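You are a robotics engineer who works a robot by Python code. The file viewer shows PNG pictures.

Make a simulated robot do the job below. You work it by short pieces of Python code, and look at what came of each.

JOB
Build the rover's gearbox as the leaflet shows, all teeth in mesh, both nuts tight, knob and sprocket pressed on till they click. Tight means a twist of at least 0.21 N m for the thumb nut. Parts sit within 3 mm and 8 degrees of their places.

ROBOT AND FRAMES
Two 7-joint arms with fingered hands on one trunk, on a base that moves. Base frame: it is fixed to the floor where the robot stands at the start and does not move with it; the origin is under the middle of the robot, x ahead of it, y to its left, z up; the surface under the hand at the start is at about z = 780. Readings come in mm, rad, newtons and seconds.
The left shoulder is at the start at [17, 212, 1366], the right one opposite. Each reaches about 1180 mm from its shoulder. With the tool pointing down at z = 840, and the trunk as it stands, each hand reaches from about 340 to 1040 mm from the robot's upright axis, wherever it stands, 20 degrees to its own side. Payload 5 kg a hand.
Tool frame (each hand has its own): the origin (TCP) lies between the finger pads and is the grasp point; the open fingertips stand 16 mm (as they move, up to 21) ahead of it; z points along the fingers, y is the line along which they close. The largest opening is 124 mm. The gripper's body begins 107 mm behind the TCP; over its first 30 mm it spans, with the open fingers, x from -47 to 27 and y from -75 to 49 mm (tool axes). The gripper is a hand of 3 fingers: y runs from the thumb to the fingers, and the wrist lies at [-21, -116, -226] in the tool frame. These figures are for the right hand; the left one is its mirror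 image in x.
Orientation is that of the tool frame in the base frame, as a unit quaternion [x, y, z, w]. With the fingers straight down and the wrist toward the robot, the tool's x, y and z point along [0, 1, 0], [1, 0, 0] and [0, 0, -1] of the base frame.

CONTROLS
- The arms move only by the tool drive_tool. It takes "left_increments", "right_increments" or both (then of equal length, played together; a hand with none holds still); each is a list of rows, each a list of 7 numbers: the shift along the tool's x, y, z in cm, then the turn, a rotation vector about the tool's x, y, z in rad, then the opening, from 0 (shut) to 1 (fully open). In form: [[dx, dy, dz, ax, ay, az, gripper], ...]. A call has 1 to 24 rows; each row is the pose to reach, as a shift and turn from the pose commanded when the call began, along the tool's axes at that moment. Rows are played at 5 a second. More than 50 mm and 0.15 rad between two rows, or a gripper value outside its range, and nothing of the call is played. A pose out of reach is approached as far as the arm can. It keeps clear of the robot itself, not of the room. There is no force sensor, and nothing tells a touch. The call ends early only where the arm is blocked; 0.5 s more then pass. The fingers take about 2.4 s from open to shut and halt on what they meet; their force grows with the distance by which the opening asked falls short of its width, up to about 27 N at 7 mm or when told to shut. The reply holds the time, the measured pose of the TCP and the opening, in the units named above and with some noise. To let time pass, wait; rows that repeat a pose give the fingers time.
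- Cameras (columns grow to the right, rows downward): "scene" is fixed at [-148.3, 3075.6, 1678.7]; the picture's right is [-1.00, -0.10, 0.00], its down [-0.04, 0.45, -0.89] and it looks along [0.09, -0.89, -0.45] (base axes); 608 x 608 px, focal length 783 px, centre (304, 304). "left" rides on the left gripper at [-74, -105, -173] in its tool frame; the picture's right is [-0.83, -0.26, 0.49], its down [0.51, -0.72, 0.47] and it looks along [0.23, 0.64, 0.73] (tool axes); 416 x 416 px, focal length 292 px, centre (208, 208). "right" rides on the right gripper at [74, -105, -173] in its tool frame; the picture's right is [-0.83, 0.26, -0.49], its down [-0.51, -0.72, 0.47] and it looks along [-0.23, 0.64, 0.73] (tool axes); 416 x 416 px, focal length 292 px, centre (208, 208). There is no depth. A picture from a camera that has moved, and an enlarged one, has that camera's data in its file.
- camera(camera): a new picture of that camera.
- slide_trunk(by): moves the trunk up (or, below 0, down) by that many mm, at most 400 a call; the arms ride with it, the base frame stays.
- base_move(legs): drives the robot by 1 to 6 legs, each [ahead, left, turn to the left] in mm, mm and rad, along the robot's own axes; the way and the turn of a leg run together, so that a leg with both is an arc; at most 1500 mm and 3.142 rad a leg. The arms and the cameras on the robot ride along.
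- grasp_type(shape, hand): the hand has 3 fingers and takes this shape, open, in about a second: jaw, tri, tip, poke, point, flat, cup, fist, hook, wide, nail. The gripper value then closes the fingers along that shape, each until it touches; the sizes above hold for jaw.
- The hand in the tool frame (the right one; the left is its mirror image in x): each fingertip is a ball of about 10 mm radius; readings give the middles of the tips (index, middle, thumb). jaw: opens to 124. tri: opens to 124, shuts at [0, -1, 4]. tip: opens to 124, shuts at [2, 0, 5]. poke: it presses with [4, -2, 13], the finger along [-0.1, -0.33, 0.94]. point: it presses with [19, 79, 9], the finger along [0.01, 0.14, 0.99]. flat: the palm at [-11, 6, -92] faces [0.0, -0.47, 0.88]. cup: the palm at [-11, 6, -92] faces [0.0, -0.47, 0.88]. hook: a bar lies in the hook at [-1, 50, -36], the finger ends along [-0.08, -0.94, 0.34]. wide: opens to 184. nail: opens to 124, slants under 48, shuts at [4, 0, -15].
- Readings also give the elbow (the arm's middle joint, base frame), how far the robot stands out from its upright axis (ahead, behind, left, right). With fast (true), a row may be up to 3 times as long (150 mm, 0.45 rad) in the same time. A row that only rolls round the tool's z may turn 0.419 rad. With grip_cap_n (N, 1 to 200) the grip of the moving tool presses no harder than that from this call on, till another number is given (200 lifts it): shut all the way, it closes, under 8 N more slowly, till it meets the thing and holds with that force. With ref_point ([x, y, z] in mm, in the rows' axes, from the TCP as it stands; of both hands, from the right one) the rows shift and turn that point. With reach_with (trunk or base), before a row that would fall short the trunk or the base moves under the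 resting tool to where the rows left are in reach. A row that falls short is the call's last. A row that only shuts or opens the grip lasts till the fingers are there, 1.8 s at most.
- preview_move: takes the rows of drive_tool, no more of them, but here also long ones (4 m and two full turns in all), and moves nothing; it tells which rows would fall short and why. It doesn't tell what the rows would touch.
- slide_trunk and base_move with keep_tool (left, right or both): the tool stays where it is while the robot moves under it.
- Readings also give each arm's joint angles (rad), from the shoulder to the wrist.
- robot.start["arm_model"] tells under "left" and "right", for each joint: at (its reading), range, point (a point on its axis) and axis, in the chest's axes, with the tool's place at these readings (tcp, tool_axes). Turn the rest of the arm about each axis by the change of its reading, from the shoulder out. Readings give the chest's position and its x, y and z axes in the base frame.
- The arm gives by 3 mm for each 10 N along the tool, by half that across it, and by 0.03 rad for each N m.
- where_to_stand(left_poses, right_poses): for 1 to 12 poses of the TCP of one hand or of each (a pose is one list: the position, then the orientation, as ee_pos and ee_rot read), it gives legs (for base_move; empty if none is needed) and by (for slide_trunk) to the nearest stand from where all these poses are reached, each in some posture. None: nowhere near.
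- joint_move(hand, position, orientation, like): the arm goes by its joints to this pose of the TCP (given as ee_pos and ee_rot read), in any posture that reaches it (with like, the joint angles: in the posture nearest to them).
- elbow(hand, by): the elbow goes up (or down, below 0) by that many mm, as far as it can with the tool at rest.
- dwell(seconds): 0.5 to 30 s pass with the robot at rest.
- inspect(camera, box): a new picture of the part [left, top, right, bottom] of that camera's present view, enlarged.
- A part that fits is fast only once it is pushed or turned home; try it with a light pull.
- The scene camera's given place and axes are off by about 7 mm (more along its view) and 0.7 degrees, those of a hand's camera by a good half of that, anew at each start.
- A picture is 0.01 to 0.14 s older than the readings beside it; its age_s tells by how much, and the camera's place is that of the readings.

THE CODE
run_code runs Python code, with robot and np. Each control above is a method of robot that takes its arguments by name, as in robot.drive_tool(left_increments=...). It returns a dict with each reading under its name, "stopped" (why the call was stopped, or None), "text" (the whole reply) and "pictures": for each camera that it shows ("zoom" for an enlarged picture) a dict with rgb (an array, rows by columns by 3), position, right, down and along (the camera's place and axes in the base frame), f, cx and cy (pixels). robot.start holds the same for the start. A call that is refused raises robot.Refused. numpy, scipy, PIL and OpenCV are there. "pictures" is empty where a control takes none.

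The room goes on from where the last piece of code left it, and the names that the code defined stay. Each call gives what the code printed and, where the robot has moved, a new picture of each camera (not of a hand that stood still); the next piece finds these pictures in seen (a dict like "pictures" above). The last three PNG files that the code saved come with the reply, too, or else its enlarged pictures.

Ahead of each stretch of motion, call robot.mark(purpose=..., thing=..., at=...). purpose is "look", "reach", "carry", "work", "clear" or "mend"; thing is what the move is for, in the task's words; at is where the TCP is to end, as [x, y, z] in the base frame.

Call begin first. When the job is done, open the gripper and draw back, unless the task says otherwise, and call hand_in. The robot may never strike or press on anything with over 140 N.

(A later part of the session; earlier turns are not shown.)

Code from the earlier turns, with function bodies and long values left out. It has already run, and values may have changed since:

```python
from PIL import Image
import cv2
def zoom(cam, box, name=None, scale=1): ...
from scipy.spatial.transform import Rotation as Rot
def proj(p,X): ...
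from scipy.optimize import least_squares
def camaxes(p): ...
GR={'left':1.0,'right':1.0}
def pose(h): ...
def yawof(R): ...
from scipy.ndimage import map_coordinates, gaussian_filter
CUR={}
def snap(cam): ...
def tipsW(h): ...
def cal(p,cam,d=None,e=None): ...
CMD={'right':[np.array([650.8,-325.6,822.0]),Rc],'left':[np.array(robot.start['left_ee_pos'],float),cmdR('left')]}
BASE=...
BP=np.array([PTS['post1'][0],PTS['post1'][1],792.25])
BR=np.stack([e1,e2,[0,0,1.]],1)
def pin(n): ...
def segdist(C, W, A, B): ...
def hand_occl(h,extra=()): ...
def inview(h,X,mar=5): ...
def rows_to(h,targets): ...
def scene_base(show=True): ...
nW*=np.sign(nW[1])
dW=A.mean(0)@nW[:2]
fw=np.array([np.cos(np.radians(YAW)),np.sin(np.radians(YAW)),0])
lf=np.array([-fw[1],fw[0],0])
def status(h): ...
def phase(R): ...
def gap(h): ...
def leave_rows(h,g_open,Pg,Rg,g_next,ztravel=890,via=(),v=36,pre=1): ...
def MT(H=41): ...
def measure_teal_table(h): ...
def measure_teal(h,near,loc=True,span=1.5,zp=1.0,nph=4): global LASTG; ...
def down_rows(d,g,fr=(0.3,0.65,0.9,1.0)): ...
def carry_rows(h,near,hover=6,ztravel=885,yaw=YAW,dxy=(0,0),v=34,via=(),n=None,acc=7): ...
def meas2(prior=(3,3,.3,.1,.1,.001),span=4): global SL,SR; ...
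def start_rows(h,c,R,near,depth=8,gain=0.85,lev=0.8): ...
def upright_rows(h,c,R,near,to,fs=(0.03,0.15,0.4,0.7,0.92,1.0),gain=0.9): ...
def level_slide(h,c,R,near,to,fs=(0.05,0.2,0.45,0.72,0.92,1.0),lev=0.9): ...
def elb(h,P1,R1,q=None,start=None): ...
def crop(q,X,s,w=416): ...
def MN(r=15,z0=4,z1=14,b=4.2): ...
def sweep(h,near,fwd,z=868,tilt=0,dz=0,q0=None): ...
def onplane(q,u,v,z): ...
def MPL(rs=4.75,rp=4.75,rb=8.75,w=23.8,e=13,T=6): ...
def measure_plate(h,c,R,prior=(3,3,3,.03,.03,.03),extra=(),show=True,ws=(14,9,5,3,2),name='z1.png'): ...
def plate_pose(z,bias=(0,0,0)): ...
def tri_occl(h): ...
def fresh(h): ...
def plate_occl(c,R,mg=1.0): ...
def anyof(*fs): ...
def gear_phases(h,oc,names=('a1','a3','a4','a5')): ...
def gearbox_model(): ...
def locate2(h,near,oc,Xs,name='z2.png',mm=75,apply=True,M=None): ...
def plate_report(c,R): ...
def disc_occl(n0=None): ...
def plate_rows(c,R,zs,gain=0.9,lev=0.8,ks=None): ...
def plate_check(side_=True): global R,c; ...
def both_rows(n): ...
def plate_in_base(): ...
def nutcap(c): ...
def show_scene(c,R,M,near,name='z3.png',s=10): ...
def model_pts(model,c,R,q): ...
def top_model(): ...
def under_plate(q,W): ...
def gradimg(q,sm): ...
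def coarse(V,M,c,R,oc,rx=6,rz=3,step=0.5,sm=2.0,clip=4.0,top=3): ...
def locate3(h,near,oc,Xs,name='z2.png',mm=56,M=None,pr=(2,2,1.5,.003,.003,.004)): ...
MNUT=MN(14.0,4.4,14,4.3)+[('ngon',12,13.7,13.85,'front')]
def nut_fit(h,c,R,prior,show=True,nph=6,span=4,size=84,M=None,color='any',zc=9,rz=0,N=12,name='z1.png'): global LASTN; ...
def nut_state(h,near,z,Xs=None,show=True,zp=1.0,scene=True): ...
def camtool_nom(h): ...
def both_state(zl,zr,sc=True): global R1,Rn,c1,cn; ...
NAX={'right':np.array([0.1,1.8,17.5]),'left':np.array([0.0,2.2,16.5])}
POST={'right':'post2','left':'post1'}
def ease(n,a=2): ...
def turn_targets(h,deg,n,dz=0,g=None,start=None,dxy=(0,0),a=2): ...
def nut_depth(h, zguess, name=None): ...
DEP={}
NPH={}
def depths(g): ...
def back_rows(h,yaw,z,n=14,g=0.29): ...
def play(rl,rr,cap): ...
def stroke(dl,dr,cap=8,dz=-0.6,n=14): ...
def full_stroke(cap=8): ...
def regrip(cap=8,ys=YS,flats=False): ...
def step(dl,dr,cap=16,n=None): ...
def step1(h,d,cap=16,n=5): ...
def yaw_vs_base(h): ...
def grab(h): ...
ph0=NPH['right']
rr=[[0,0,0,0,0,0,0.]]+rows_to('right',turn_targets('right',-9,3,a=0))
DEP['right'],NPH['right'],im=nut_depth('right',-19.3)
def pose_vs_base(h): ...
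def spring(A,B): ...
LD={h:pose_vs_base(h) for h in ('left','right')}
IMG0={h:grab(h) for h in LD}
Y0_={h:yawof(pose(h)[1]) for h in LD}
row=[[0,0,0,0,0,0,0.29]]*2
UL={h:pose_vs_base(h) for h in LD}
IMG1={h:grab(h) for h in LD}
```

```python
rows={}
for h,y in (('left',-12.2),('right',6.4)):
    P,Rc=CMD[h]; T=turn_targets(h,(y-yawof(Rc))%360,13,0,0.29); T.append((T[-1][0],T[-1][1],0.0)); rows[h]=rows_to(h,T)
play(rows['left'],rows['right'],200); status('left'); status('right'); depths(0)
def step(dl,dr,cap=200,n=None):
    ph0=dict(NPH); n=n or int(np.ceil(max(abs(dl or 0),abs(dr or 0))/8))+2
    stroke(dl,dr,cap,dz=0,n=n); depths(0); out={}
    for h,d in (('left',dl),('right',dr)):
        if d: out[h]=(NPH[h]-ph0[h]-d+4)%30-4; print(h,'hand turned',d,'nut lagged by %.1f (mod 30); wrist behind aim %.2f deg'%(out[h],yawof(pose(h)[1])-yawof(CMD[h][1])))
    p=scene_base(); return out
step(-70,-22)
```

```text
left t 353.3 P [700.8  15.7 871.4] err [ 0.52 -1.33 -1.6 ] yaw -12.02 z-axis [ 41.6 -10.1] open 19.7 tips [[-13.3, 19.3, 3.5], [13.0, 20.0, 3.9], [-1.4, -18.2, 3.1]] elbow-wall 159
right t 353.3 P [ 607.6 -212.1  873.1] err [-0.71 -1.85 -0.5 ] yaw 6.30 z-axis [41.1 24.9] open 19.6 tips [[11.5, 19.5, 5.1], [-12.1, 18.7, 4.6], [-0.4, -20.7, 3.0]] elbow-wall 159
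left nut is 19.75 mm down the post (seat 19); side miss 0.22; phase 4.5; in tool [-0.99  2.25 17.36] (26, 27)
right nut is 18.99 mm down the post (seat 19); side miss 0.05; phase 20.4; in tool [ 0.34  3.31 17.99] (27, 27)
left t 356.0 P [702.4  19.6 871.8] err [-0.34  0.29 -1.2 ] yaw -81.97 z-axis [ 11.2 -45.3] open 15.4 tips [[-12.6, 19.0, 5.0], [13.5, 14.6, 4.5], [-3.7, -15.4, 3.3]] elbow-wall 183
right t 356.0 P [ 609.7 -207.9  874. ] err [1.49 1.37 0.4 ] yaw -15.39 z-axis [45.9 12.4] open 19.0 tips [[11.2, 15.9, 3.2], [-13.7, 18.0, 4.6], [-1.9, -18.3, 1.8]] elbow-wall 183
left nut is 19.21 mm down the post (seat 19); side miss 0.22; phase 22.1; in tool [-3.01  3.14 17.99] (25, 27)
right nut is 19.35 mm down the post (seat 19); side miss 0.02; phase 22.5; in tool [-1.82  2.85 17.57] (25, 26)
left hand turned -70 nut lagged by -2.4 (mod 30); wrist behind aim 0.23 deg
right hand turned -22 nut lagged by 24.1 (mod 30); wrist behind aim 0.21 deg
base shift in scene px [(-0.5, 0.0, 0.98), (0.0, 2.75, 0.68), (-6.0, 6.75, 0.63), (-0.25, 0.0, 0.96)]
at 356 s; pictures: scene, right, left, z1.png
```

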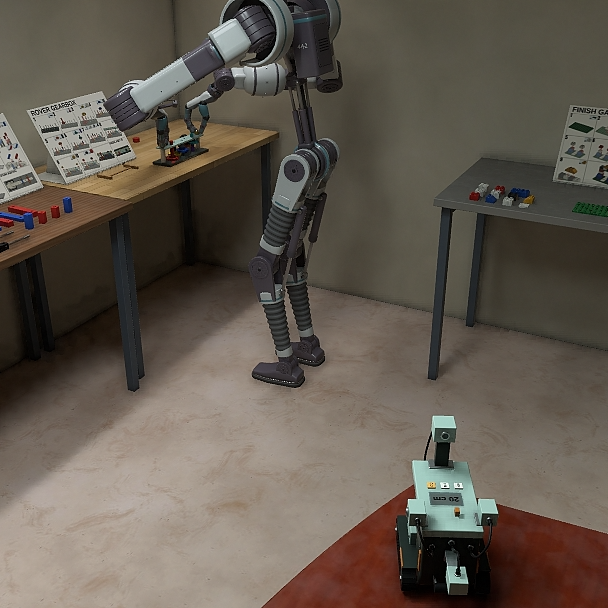

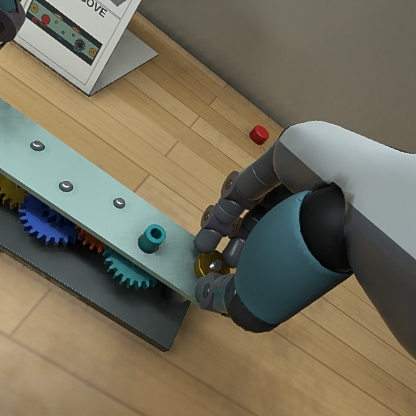

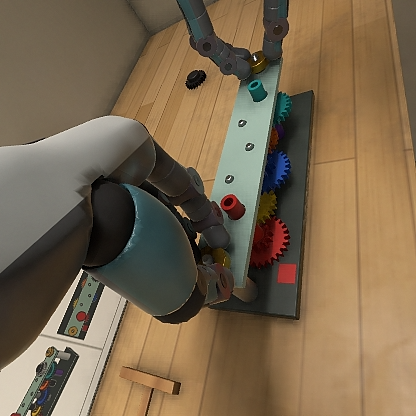

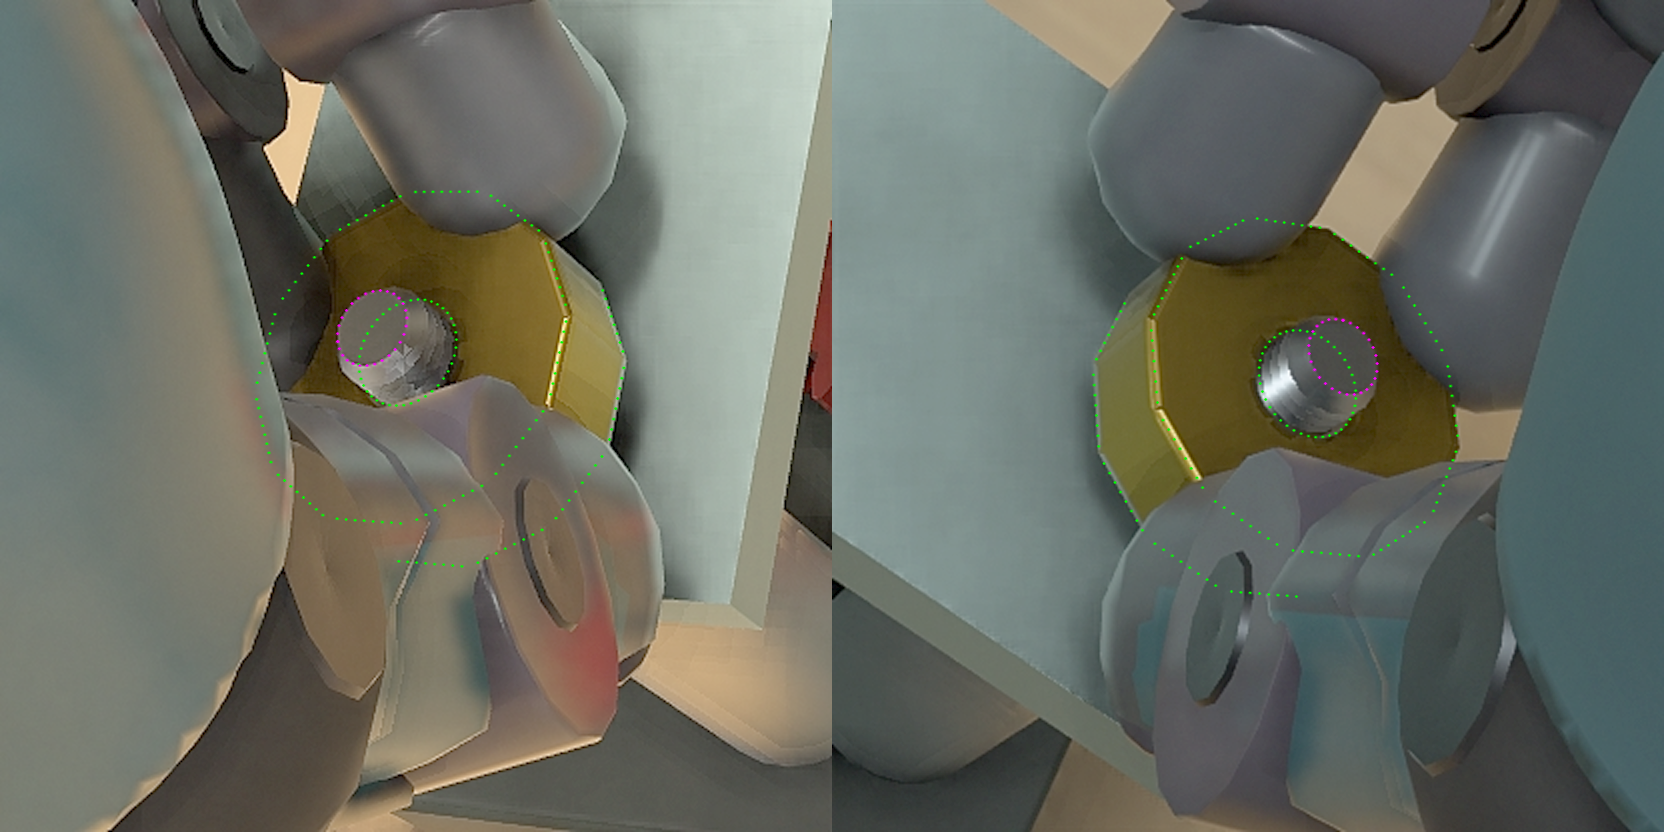

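```python
A0_={h:pose_vs_base(h) for h in ('left','right')}; Cm0={h:CMD[h][1].copy() for h in A0_}
step(-12,-12,n=4)
A1_={h:pose_vs_base(h) for h in A0_}
for h in A0_: print(h,'camera turned',np.degrees(spring(A0_[h],A1_[h])))
```

```text
left base seen off by [-0.03  0.46 -1.28] [ -1.96   4.79 -13.07] 706 742
right base seen off by [-1.13  0.26 -0.98] [-3.33 -0.65 -8.61] 550 586
left t 357.2 P [703.9  20.3 872.4] err [ 0.55  0.98 -0.6 ] yaw -93.78 z-axis [ -3.5 -45.9] open 15.0 tips [[-11.8, 17.4, 3.8], [13.5, 14.6, 4.5], [-1.1, -13.9, 1.2]] elbow-wall 202
right t 357.2 P [ 610.5 -208.5  879.6] err [2.18 0.25 6.  ] yaw -27.35 z-axis [47.7 -1.4] open 17.6 tips [[10.7, 12.2, 2.0], [-13.8, 16.5, 2.4], [0.5, -9.9, -1.1]] elbow-wall 202
left nut is 19.31 mm down the post (seat 19); side miss 0.25; phase 12.6; in tool [-1.4   3.68 17.24] (28, 29)
right nut is 20.79 mm down the post (seat 19); side miss 0.76; phase 21.4; in tool [ 1.89 -0.55 17.99] (6, 6)
left hand turned -12 nut lagged by 2.5 (mod 30); wrist behind aim 0.42 deg
right hand turned -12 nut lagged by 10.9 (mod 30); wrist behind aim 0.25 deg
base shift in scene px [(-0.25, 0.0, 0.98), (-4.5, 2.5, 0.68), (-6.0, 6.75, 0.62), (-0.25, 0.0, 0.98)]
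left base seen off by [-0.41  0.07 -0.77] [ -2.21   9.23 -12.25] 791 828
right base seen off by [-0.89  1.21 -2.48] [ -5.49  -3.7  -10.32] 596 621
left camera turned [  0.02  -0.1  -12.  ]
right camera turned [  0.14  -0.1  -11.86]
at 357 s; pictures: scene, right, left, z1.png
```

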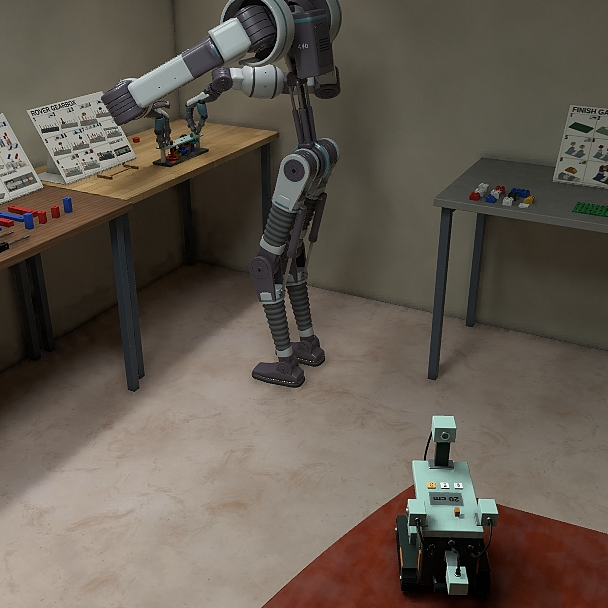

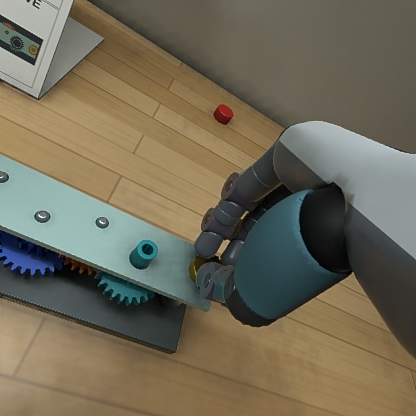

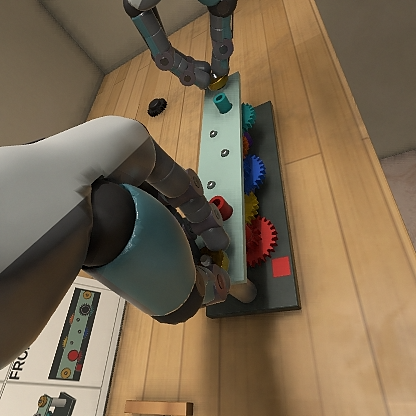

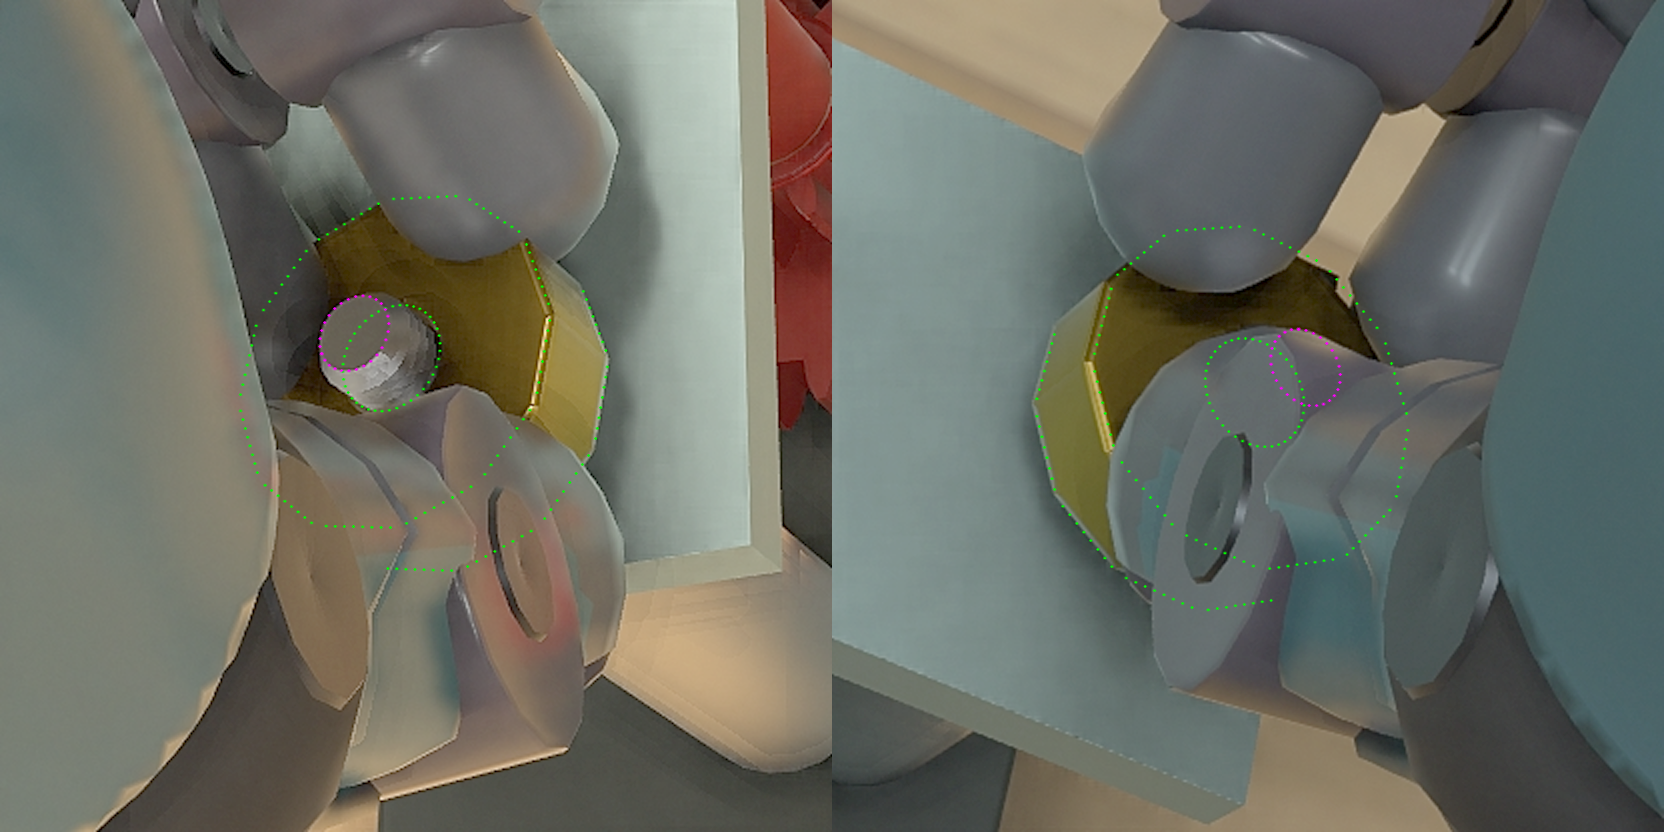

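```python
LD=A1_; IMG0b={h:grab(h) for h in LD}; ph_loaded=dict(NPH)
row=[[0,0,0,0,0,0,0.29]]*3; play(row,row,200); status('left'); status('right')
UL={h:pose_vs_base(h) for h in LD}; IMG1b={h:grab(h) for h in LD}
for h in LD: rv=spring(LD[h],UL[h]); print(h,'spring-back mrad',rv*1000,'shift',UL[h][1]-LD[h][1],'-> twist about %.2f N m'%(-rv[2]/0.03))
DEP={'left':19.2,'right':19.2}; depths(0); p=scene_base()
def bg_motion(h,qa,qb):
    # camera motion between two pictures, from the table top alone
    a=cv2.cvtColor(qa['rgb'],cv2.COLOR_RGB2GRAY); b=cv2.cvtColor(qb['rgb'],cv2.COLOR_RGB2GRAY)
    nf=lambda x:(lambda f:(f-gaussian_filter(f,6))/(gaussian_filter(f,6)+10))(gaussian_filter(x.astype(float),1.0))
    a,b=nf(a),nf(b); v,u=np.mgrid[10:406:2,10:406:2]; u=u.ravel()+.5; v=v.ravel()+.5
    d=np.outer(np.ones(len(u)),qa['along'])+np.outer((u-qa['cx'])/qa['f'],qa['right'])+np.outer((v-qa['cy'])/qa['f'],qa['down']); W=qa['position']+d*((780-qa['position'][2])/d[:,2])[:,None]
    k=(d[:,2]<0)&(W@fw>500)&(W@fw<1065)&(W@nW-dW>40)&(W@lf<620)&~((W@fw>790)&(W@lf>200))
    uu=u if h=='right' else 416-u; k&=~((uu>170)&(v>105))
    bl=(W-BP)@BR; k&=~(segdist(qa['position'],W,BP+BR@[0,0,35],BP+BR@[244,0,35])<85)
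    W=W[k]; ia=map_coordinates(a,[v[k]-.5,u[k]-.5],order=1); Pt=qa['position']+camaxes(qa)@[0,0,215]
    def f(x):
        D=Rot.from_rotvec(x[3:]).as_matrix(); q=dict(qa); q['position']=Pt+D@(qa['position']-Pt)+x[:3]; q['right'],q['down'],q['along']=(D@camaxes(qa)).T
        uv=proj(q,W); return np.r_[map_coordinates(b,[uv[:,1]-.5,uv[:,0]-.5],order=3,mode='nearest')-ia,x[:3]*0.01]
    best=min((least_squares(f,[0,0,0,0,0,r0],x_scale=[1,1,1,.004,.004,.004],loss='soft_l1',f_scale=0.01,diff_step=None) for r0 in (0,-0.006,-0.012)),key=lambda s:s.cost)
    print(h,'points',len(W),'shift',best.x[:3],'turn mrad',best.x[3:]*1000); return best.x
bg_motion('right',IMG0['right'],IMG1['right']); bg_motion('left',IMG0['left'],IMG1['left']); bg_motion('left',IMG0b['left'],IMG1b['left'])
```

```text
left t 358.9 P [703.7  20.2 874.1] err [0.35 0.88 1.1 ] yaw -94.25 z-axis [  0.3 -46. ] open 36.2 tips [[-12.0, 27.9, 5.4], [11.6, 27.8, 5.4], [0.3, -28.9, 3.3]] elbow-wall 202
right t 358.9 P [ 608.5 -208.7  873.9] err [0.18 0.05 0.3 ] yaw -27.35 z-axis [46.6  0.3] open 36.0 tips [[13.4, 28.1, 5.9], [-11.2, 27.7, 5.5], [0.0, -28.9, 3.7]] elbow-wall 202
left base seen off by [ 0.8   1.18 -0.78] [ -0.92   6.56 -11.17] 710 735
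right base seen off by [-0.97  0.36  0.52] [ 1.65 -0.61 -8.99] 432 469
left spring-back mrad [-1.47 -0.09 -6.64] shift [ 1.08 -0.53  1.33] -> twist about 0.22 N m
right spring-back mrad [-9.66 -0.2  -6.36] shift [ 0.59  2.23 -6.97] -> twist about 0.21 N m
left nut is 18.98 mm down the post (seat 19); side miss 0.00; phase 13.2; in tool [-2.35  0.94 16.69] (26, 28)
right nut is 19.01 mm down the post (seat 19); side miss 0.05; phase 21.6; in tool [-1.24  3.12 18.07] (25, 26)
base shift in scene px [(-0.25, 0.0, 0.98), (-6.25, 3.25, 0.68), (-6.0, 6.75, 0.62), (-0.25, 0.0, 0.98)]
right points 8474 shift [-1.3  -0.22  0.13] turn mrad [-1.32  1.82 -8.42]
left points 5459 shift [ 0.05 -0.47  0.13] turn mrad [ 1.   -1.65  0.38]
left points 8606 shift [ 0.23 -0.93  1.43] turn mrad [-1.38  0.44 -6.25]
at 359 s; pictures: scene, right, left, z1.png
```

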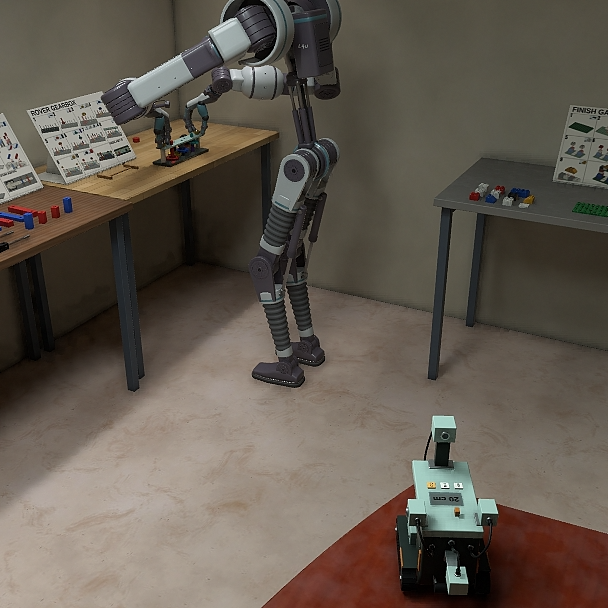

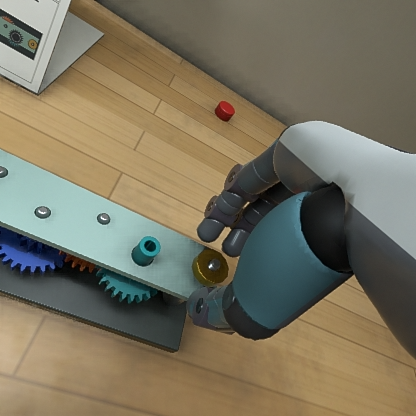

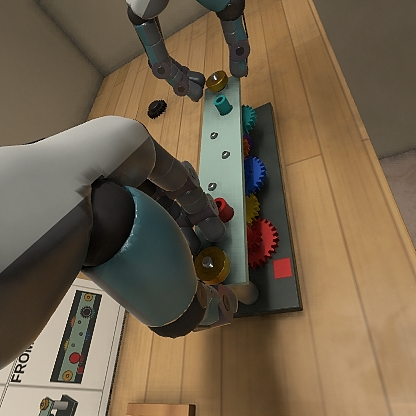

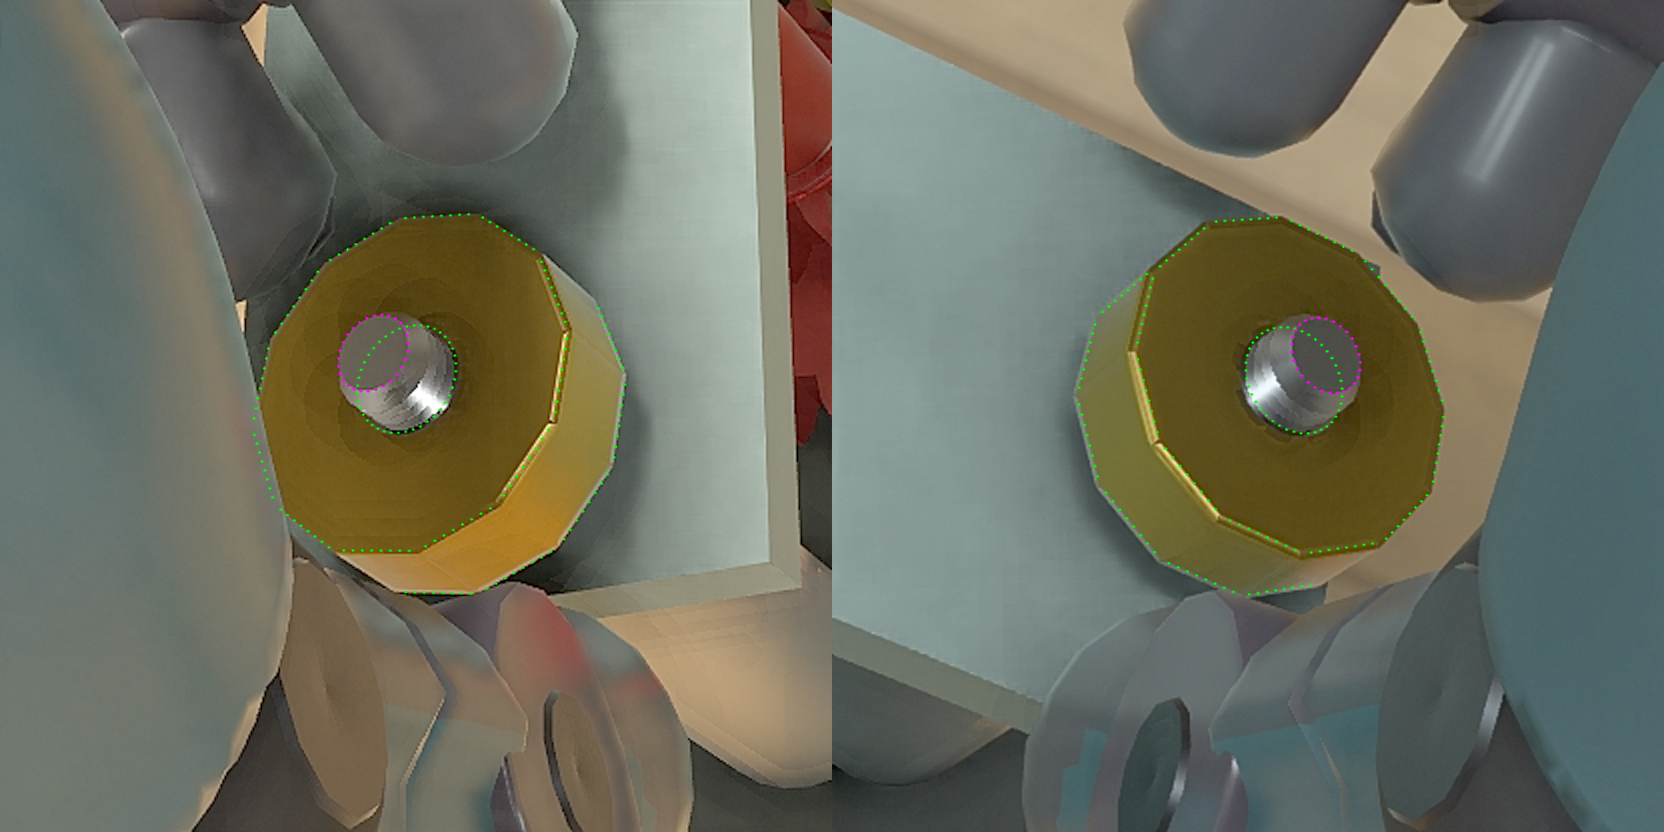

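```python
rows={}
for h,dyaw,tl,dz in (('left',8,-3.0,-0.9),('right',21,-2.2,-1.6)):
    P,Rc=CMD[h]; c=P+Rc@NAX[h]; pv=P+Rc@[0,19,5]; T=[]
    for f in ease(4,1):
        Dt=Rot.from_rotvec(Rc[:,0]*np.radians(tl)*f).as_matrix(); P1=pv+Dt@(P-pv); D=Rot.from_euler('z',dyaw*f,degrees=True).as_matrix()
        T.append((c+D@(P1-c)+[0,0,dz*f],D@Dt@Rc,0.29))
    T.append((T[-1][0],T[-1][1],0.0)); rows[h]=rows_to(h,T); NAX[h]=T[-1][1].T@(c-T[-1][0])
play(rows['left'],rows['right'],200); status('left'); status('right'); print(tipsW('left')[:,2]-856,tipsW('right')[:,2]-856); depths(0)
ZMIN={'left':0,'right':0}; PH0=dict(NPH)
step(-24,-24,n=6); print(tipsW('left')[:,2]-856,tipsW('right')[:,2]-856)
```

```text
left t 362.6 P [701.8  21.9 871.3] err [-1.13  2.38  0.21] yaw -85.98 z-axis [  5.2 -91.8] open 14.4 tips [[-13.5, 20.1, 3.7], [13.7, 23.2, 3.9], [0.5, -16.7, 4.9]] elbow-wall 168
right t 362.6 P [ 607.  -208.9  872.7] err [-1.06  0.74  1.44] yaw -6.77 z-axis [67.2 11.6] open 11.4 tips [[14.3, 19.1, 4.8], [-13.1, 20.2, 3.4], [0.0, -20.6, 4.7]] elbow-wall 168
[13.48 13.53  8.88] [13.44 14.37 10.66]
left nut is 19.30 mm down the post (seat 19); side miss 0.13; phase 12.8; in tool [-2.39  4.47 15.73] (25, 26)
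right nut is 19.31 mm down the post (seat 19); side miss 0.03; phase 21.3; in tool [ 0.61  4.76 15.72] (24, 27)
left t 364.3 P [707.   20.6 871.9] err [2.79 1.27 0.81] yaw -109.46 z-axis [-35.2 -87.2] open 5.9 tips [[-13.1, 22.0, 6.2], [13.2, 17.2, 5.9], [-8.4, -15.3, 6.0]] elbow-wall 208
right t 364.3 P [ 607.6 -206.7  871. ] err [-0.64  1.84 -0.26] yaw -29.97 z-axis [ 65.8 -22. ] open 10.0 tips [[13.8, 15.8, 4.3], [-13.1, 20.2, 3.4], [-10.2, -17.1, 3.7]] elbow-wall 208
left nut is 19.52 mm down the post (seat 19); side miss 0.65; phase 14.5; in tool [-6.59 -1.16 15.49] (12, 16)
right nut is 19.36 mm down the post (seat 19); side miss 0.11; phase 21.7; in tool [-1.39  5.61 15.38] (25, 26)
left hand turned -24 nut lagged by 25.7 (mod 30); wrist behind aim 0.74 deg
right hand turned -24 nut lagged by 24.4 (mod 30); wrist behind aim 0.68 deg
base shift in scene px [(-0.25, 0.0, 0.98), (-7.5, 3.5, 0.71), (-6.25, 7.0, 0.63), (0.0, 0.0, 0.98)]
[11.85 11.59  8.52] [11.98 12.8  10.01]
at 364 s; pictures: scene, right, left, z1.png
```

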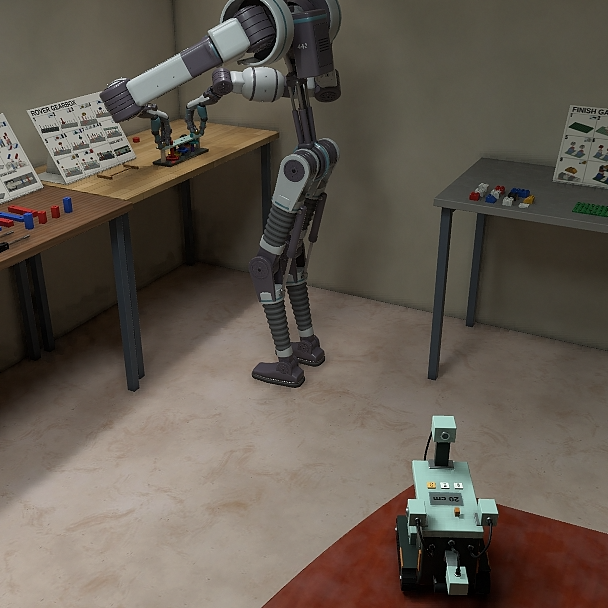

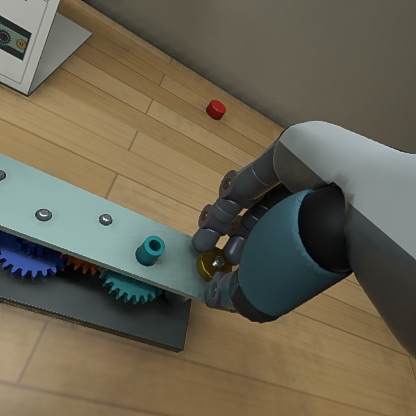

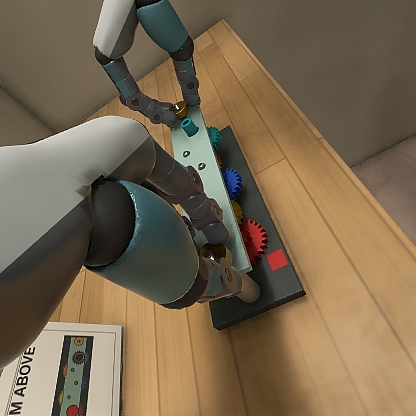

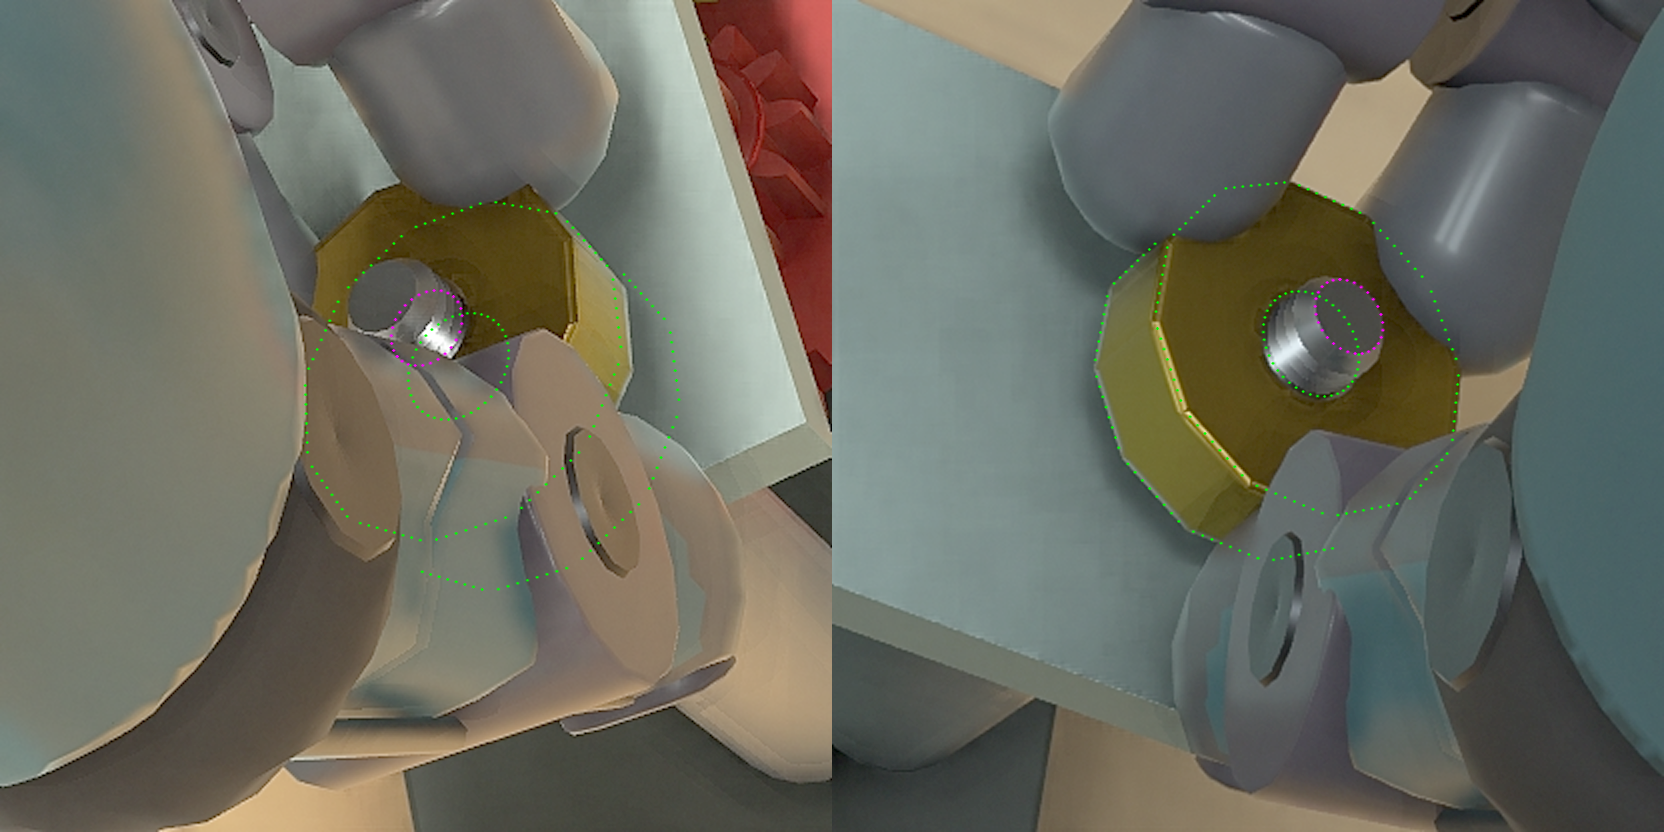

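```python
import inspect as _insp
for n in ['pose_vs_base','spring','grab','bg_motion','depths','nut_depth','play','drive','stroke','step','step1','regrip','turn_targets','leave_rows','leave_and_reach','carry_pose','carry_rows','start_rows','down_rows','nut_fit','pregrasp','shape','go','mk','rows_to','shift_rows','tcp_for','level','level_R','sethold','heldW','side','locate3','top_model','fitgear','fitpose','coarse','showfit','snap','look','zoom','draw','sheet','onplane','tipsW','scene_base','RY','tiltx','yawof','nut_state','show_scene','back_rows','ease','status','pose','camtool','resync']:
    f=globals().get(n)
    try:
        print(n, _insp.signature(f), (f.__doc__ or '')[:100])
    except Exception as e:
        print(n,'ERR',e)
status()
print(GR,DEP,NPH,NAX)
```

```text
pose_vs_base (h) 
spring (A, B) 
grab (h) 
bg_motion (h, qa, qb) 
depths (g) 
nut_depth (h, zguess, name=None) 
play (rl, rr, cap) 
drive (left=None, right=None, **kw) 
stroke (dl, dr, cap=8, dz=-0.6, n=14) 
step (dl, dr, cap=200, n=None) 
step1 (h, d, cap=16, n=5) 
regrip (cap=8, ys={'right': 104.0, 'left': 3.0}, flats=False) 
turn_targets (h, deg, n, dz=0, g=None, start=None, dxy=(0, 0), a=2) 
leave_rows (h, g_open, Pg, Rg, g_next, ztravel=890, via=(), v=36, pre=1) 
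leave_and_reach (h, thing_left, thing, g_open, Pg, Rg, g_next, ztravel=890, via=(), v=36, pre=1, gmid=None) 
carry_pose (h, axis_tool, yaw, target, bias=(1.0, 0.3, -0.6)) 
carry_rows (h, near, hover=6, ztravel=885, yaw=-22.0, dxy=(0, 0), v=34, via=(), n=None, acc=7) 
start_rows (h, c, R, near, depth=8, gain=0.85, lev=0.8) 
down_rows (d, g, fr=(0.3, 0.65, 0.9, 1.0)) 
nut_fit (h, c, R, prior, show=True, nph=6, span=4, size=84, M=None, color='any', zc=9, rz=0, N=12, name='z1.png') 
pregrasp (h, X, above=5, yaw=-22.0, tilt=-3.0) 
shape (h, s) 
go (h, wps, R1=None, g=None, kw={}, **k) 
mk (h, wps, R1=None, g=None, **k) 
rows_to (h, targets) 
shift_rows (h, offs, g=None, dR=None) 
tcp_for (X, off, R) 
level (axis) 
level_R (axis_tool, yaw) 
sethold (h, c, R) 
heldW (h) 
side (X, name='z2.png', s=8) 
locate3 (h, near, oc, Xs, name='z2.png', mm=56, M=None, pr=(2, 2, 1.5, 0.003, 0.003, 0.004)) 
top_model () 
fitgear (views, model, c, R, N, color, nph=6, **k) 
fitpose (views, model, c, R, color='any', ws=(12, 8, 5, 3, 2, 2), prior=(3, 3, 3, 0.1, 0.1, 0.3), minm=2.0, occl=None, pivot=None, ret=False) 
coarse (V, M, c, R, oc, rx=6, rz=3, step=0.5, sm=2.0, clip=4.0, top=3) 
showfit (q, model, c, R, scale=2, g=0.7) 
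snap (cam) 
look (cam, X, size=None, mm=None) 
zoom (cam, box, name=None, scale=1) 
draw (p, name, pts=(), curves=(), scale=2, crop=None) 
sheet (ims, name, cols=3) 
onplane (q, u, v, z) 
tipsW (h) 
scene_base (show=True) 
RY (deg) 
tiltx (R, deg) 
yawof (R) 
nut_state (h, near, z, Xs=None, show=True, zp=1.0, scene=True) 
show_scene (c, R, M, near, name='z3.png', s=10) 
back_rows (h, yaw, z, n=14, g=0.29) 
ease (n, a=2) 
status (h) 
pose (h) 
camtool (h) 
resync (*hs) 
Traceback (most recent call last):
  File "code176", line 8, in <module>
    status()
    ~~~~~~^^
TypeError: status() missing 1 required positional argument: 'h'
at 364 s; pictures: none, as the robot has not moved
```

```python
status('left');status('right')
print(GR,DEP,NPH,NAX)
import dis,types
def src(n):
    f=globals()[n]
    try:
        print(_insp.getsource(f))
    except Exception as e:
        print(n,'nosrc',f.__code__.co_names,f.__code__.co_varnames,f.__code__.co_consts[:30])
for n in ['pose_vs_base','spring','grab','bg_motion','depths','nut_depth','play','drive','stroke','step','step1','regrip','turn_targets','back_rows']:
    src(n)
```

```text
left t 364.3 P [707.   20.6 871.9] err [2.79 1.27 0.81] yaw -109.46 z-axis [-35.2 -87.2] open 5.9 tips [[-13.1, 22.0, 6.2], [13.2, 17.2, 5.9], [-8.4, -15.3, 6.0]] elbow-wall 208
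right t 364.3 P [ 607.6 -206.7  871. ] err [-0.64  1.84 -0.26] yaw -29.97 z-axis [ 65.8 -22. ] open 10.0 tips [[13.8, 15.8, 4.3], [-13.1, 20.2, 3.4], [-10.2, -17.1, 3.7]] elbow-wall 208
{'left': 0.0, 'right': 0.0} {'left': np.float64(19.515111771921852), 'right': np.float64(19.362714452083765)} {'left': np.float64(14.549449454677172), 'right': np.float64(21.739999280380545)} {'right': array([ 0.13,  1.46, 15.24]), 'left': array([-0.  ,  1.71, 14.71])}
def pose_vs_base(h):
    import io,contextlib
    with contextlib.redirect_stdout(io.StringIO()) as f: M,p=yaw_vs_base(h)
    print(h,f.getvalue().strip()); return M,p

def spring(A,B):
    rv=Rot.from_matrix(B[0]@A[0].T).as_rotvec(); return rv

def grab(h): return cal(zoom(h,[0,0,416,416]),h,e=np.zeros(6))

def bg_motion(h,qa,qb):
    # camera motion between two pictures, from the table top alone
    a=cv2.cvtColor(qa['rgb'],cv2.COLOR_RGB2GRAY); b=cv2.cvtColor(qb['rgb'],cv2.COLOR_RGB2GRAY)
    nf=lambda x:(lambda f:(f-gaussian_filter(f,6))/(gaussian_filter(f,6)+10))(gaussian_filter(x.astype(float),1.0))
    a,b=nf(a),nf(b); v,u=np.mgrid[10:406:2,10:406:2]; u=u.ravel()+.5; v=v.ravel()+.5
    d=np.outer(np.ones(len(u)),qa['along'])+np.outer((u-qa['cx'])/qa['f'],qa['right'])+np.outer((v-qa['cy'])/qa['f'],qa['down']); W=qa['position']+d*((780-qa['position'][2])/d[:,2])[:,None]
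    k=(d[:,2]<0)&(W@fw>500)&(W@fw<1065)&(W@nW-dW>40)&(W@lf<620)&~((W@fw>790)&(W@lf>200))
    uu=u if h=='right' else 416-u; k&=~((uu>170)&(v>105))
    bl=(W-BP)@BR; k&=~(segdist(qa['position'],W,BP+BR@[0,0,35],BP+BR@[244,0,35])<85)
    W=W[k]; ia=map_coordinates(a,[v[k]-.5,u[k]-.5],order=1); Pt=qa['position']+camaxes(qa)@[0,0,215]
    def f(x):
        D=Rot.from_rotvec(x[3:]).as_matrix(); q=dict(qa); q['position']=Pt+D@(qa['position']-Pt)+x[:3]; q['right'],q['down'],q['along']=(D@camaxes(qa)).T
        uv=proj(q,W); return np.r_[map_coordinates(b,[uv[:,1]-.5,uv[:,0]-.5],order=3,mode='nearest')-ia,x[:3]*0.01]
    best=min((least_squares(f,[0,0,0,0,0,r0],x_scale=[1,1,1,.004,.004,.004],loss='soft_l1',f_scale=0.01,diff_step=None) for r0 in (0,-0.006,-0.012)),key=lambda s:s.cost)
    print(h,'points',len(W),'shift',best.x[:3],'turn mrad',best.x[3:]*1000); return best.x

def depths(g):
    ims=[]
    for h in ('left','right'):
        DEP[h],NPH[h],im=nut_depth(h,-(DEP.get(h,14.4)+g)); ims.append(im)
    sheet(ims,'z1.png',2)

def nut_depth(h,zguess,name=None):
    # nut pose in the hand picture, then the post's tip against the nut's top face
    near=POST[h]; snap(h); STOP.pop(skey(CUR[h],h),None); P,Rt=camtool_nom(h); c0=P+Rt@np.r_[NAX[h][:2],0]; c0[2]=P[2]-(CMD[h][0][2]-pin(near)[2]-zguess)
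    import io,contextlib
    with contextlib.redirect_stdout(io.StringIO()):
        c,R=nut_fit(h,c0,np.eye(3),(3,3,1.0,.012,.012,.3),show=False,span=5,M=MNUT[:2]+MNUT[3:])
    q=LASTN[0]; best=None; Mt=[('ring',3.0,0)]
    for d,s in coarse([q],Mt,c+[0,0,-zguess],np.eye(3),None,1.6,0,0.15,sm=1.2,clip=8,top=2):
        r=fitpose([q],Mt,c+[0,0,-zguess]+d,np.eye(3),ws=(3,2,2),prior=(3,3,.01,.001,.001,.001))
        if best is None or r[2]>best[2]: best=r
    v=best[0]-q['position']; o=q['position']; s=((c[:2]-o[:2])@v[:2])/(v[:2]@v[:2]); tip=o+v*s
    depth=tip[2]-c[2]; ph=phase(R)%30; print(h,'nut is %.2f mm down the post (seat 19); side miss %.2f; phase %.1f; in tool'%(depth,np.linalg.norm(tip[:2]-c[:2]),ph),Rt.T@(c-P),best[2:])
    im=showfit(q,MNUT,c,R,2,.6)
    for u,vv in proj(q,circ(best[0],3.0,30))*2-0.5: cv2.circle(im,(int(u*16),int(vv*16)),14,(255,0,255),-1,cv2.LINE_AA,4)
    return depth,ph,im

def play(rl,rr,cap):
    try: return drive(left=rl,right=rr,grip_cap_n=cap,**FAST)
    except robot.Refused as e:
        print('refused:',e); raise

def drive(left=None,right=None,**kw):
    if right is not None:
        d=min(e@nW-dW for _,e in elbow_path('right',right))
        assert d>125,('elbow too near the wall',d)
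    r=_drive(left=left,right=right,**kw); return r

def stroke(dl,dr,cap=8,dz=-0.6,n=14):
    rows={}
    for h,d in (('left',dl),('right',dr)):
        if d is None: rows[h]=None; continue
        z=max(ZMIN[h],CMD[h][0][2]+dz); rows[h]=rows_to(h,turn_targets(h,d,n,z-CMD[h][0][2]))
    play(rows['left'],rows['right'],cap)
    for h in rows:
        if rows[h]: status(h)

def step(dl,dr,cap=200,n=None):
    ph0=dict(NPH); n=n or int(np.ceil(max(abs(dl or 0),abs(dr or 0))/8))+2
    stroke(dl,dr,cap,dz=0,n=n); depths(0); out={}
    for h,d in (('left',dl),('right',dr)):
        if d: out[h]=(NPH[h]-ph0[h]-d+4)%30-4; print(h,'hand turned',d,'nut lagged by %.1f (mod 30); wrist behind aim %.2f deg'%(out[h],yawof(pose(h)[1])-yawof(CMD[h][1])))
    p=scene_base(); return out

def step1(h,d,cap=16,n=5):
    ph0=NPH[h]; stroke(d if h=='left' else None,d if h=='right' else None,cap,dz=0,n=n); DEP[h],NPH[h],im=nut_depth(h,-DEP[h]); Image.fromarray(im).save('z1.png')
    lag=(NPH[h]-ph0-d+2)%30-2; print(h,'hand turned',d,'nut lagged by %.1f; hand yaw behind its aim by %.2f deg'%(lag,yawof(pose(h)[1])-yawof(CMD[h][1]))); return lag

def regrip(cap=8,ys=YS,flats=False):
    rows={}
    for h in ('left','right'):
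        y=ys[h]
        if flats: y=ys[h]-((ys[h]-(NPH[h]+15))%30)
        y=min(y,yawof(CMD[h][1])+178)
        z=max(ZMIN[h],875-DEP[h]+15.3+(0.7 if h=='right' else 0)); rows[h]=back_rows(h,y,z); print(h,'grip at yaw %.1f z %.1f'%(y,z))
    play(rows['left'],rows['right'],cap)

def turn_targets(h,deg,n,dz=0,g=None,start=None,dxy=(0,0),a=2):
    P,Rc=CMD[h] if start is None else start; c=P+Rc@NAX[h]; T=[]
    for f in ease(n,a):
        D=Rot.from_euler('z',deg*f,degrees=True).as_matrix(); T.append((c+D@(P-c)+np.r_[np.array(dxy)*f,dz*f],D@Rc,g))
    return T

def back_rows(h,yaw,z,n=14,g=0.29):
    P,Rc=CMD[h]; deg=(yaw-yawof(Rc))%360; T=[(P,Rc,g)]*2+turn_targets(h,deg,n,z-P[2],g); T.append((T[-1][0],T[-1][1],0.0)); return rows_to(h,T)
at 364 s; pictures: none, as the robot has not moved
```

```python
LD={h:pose_vs_base(h) for h in ('left','right')}
GL={h:grab(h) for h in ('left','right')}
DEP={'left':19.2,'right':19.2}; depths(0)
```

```text
left base seen off by [ 0.03  1.72 -0.78] [-1.37  8.01 -9.55] 833 847
right base seen off by [-0.48  0.26 -0.51] [-3.74 -3.23 -7.15] 440 476
left nut is 18.91 mm down the post (seat 19); side miss 0.59; phase 13.9; in tool [-6.73 -1.34 15.23] (20, 20)
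right nut is 19.37 mm down the post (seat 19); side miss 0.08; phase 21.8; in tool [-1.3   5.42 15.11] (26, 27)
at 364 s; pictures: z1.png
```

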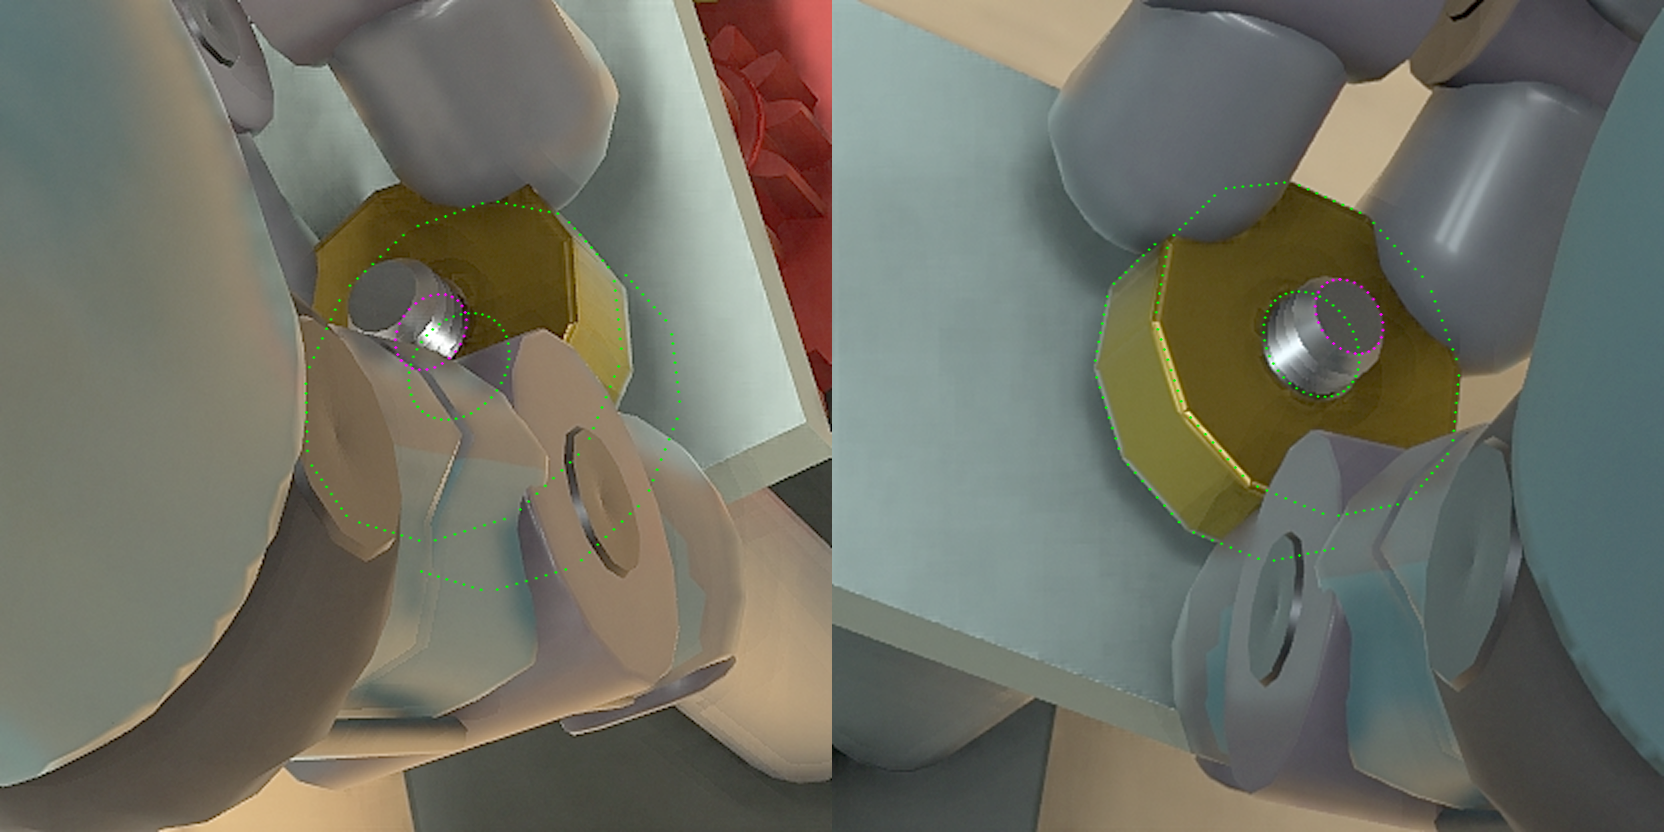

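```python
def nut_phase(h,name='z1.png'):
    M,p=pose_vs_base(h)
    c,R=nut_fit(h,pin(POST[h])-[0,0,19],np.eye(3),(2,2,0.7,.008,.008,.3),show=True,span=2,M=MNUT[:2]+MNUT[3:],name=name)
    print('off post',c-pin(POST[h])); return (M,p),phase(R)%30
for i in range(2):
    a,ph=nut_phase('left')
a,ph=nut_phase('right','z2.png')
```

```text
left base seen off by [ 0.02  1.72 -0.77] [-1.32  7.99 -9.52] 834 849
fit [701.63  15.55 856.03] tilt [-2.35  1.18] phase 13.1 22 33
off post [ -1.66  -0.1  -18.93]
left base seen off by [ 0.02  1.71 -0.78] [-1.35  7.99 -9.53] 842 854
fit [701.62  15.53 856.03] tilt [-2.46  1.17] phase 13.2 22 34
off post [ -1.66  -0.11 -18.93]
right base seen off by [-0.48  0.25 -0.51] [-3.81 -3.26 -7.17] 438 474
fit [ 612.   -211.11  856.2 ] tilt [-1.18 -0.31] phase 22.0 51 57
off post [  0.54  -0.26 -18.76]
at 364 s; pictures: z1.png, z2.png
```

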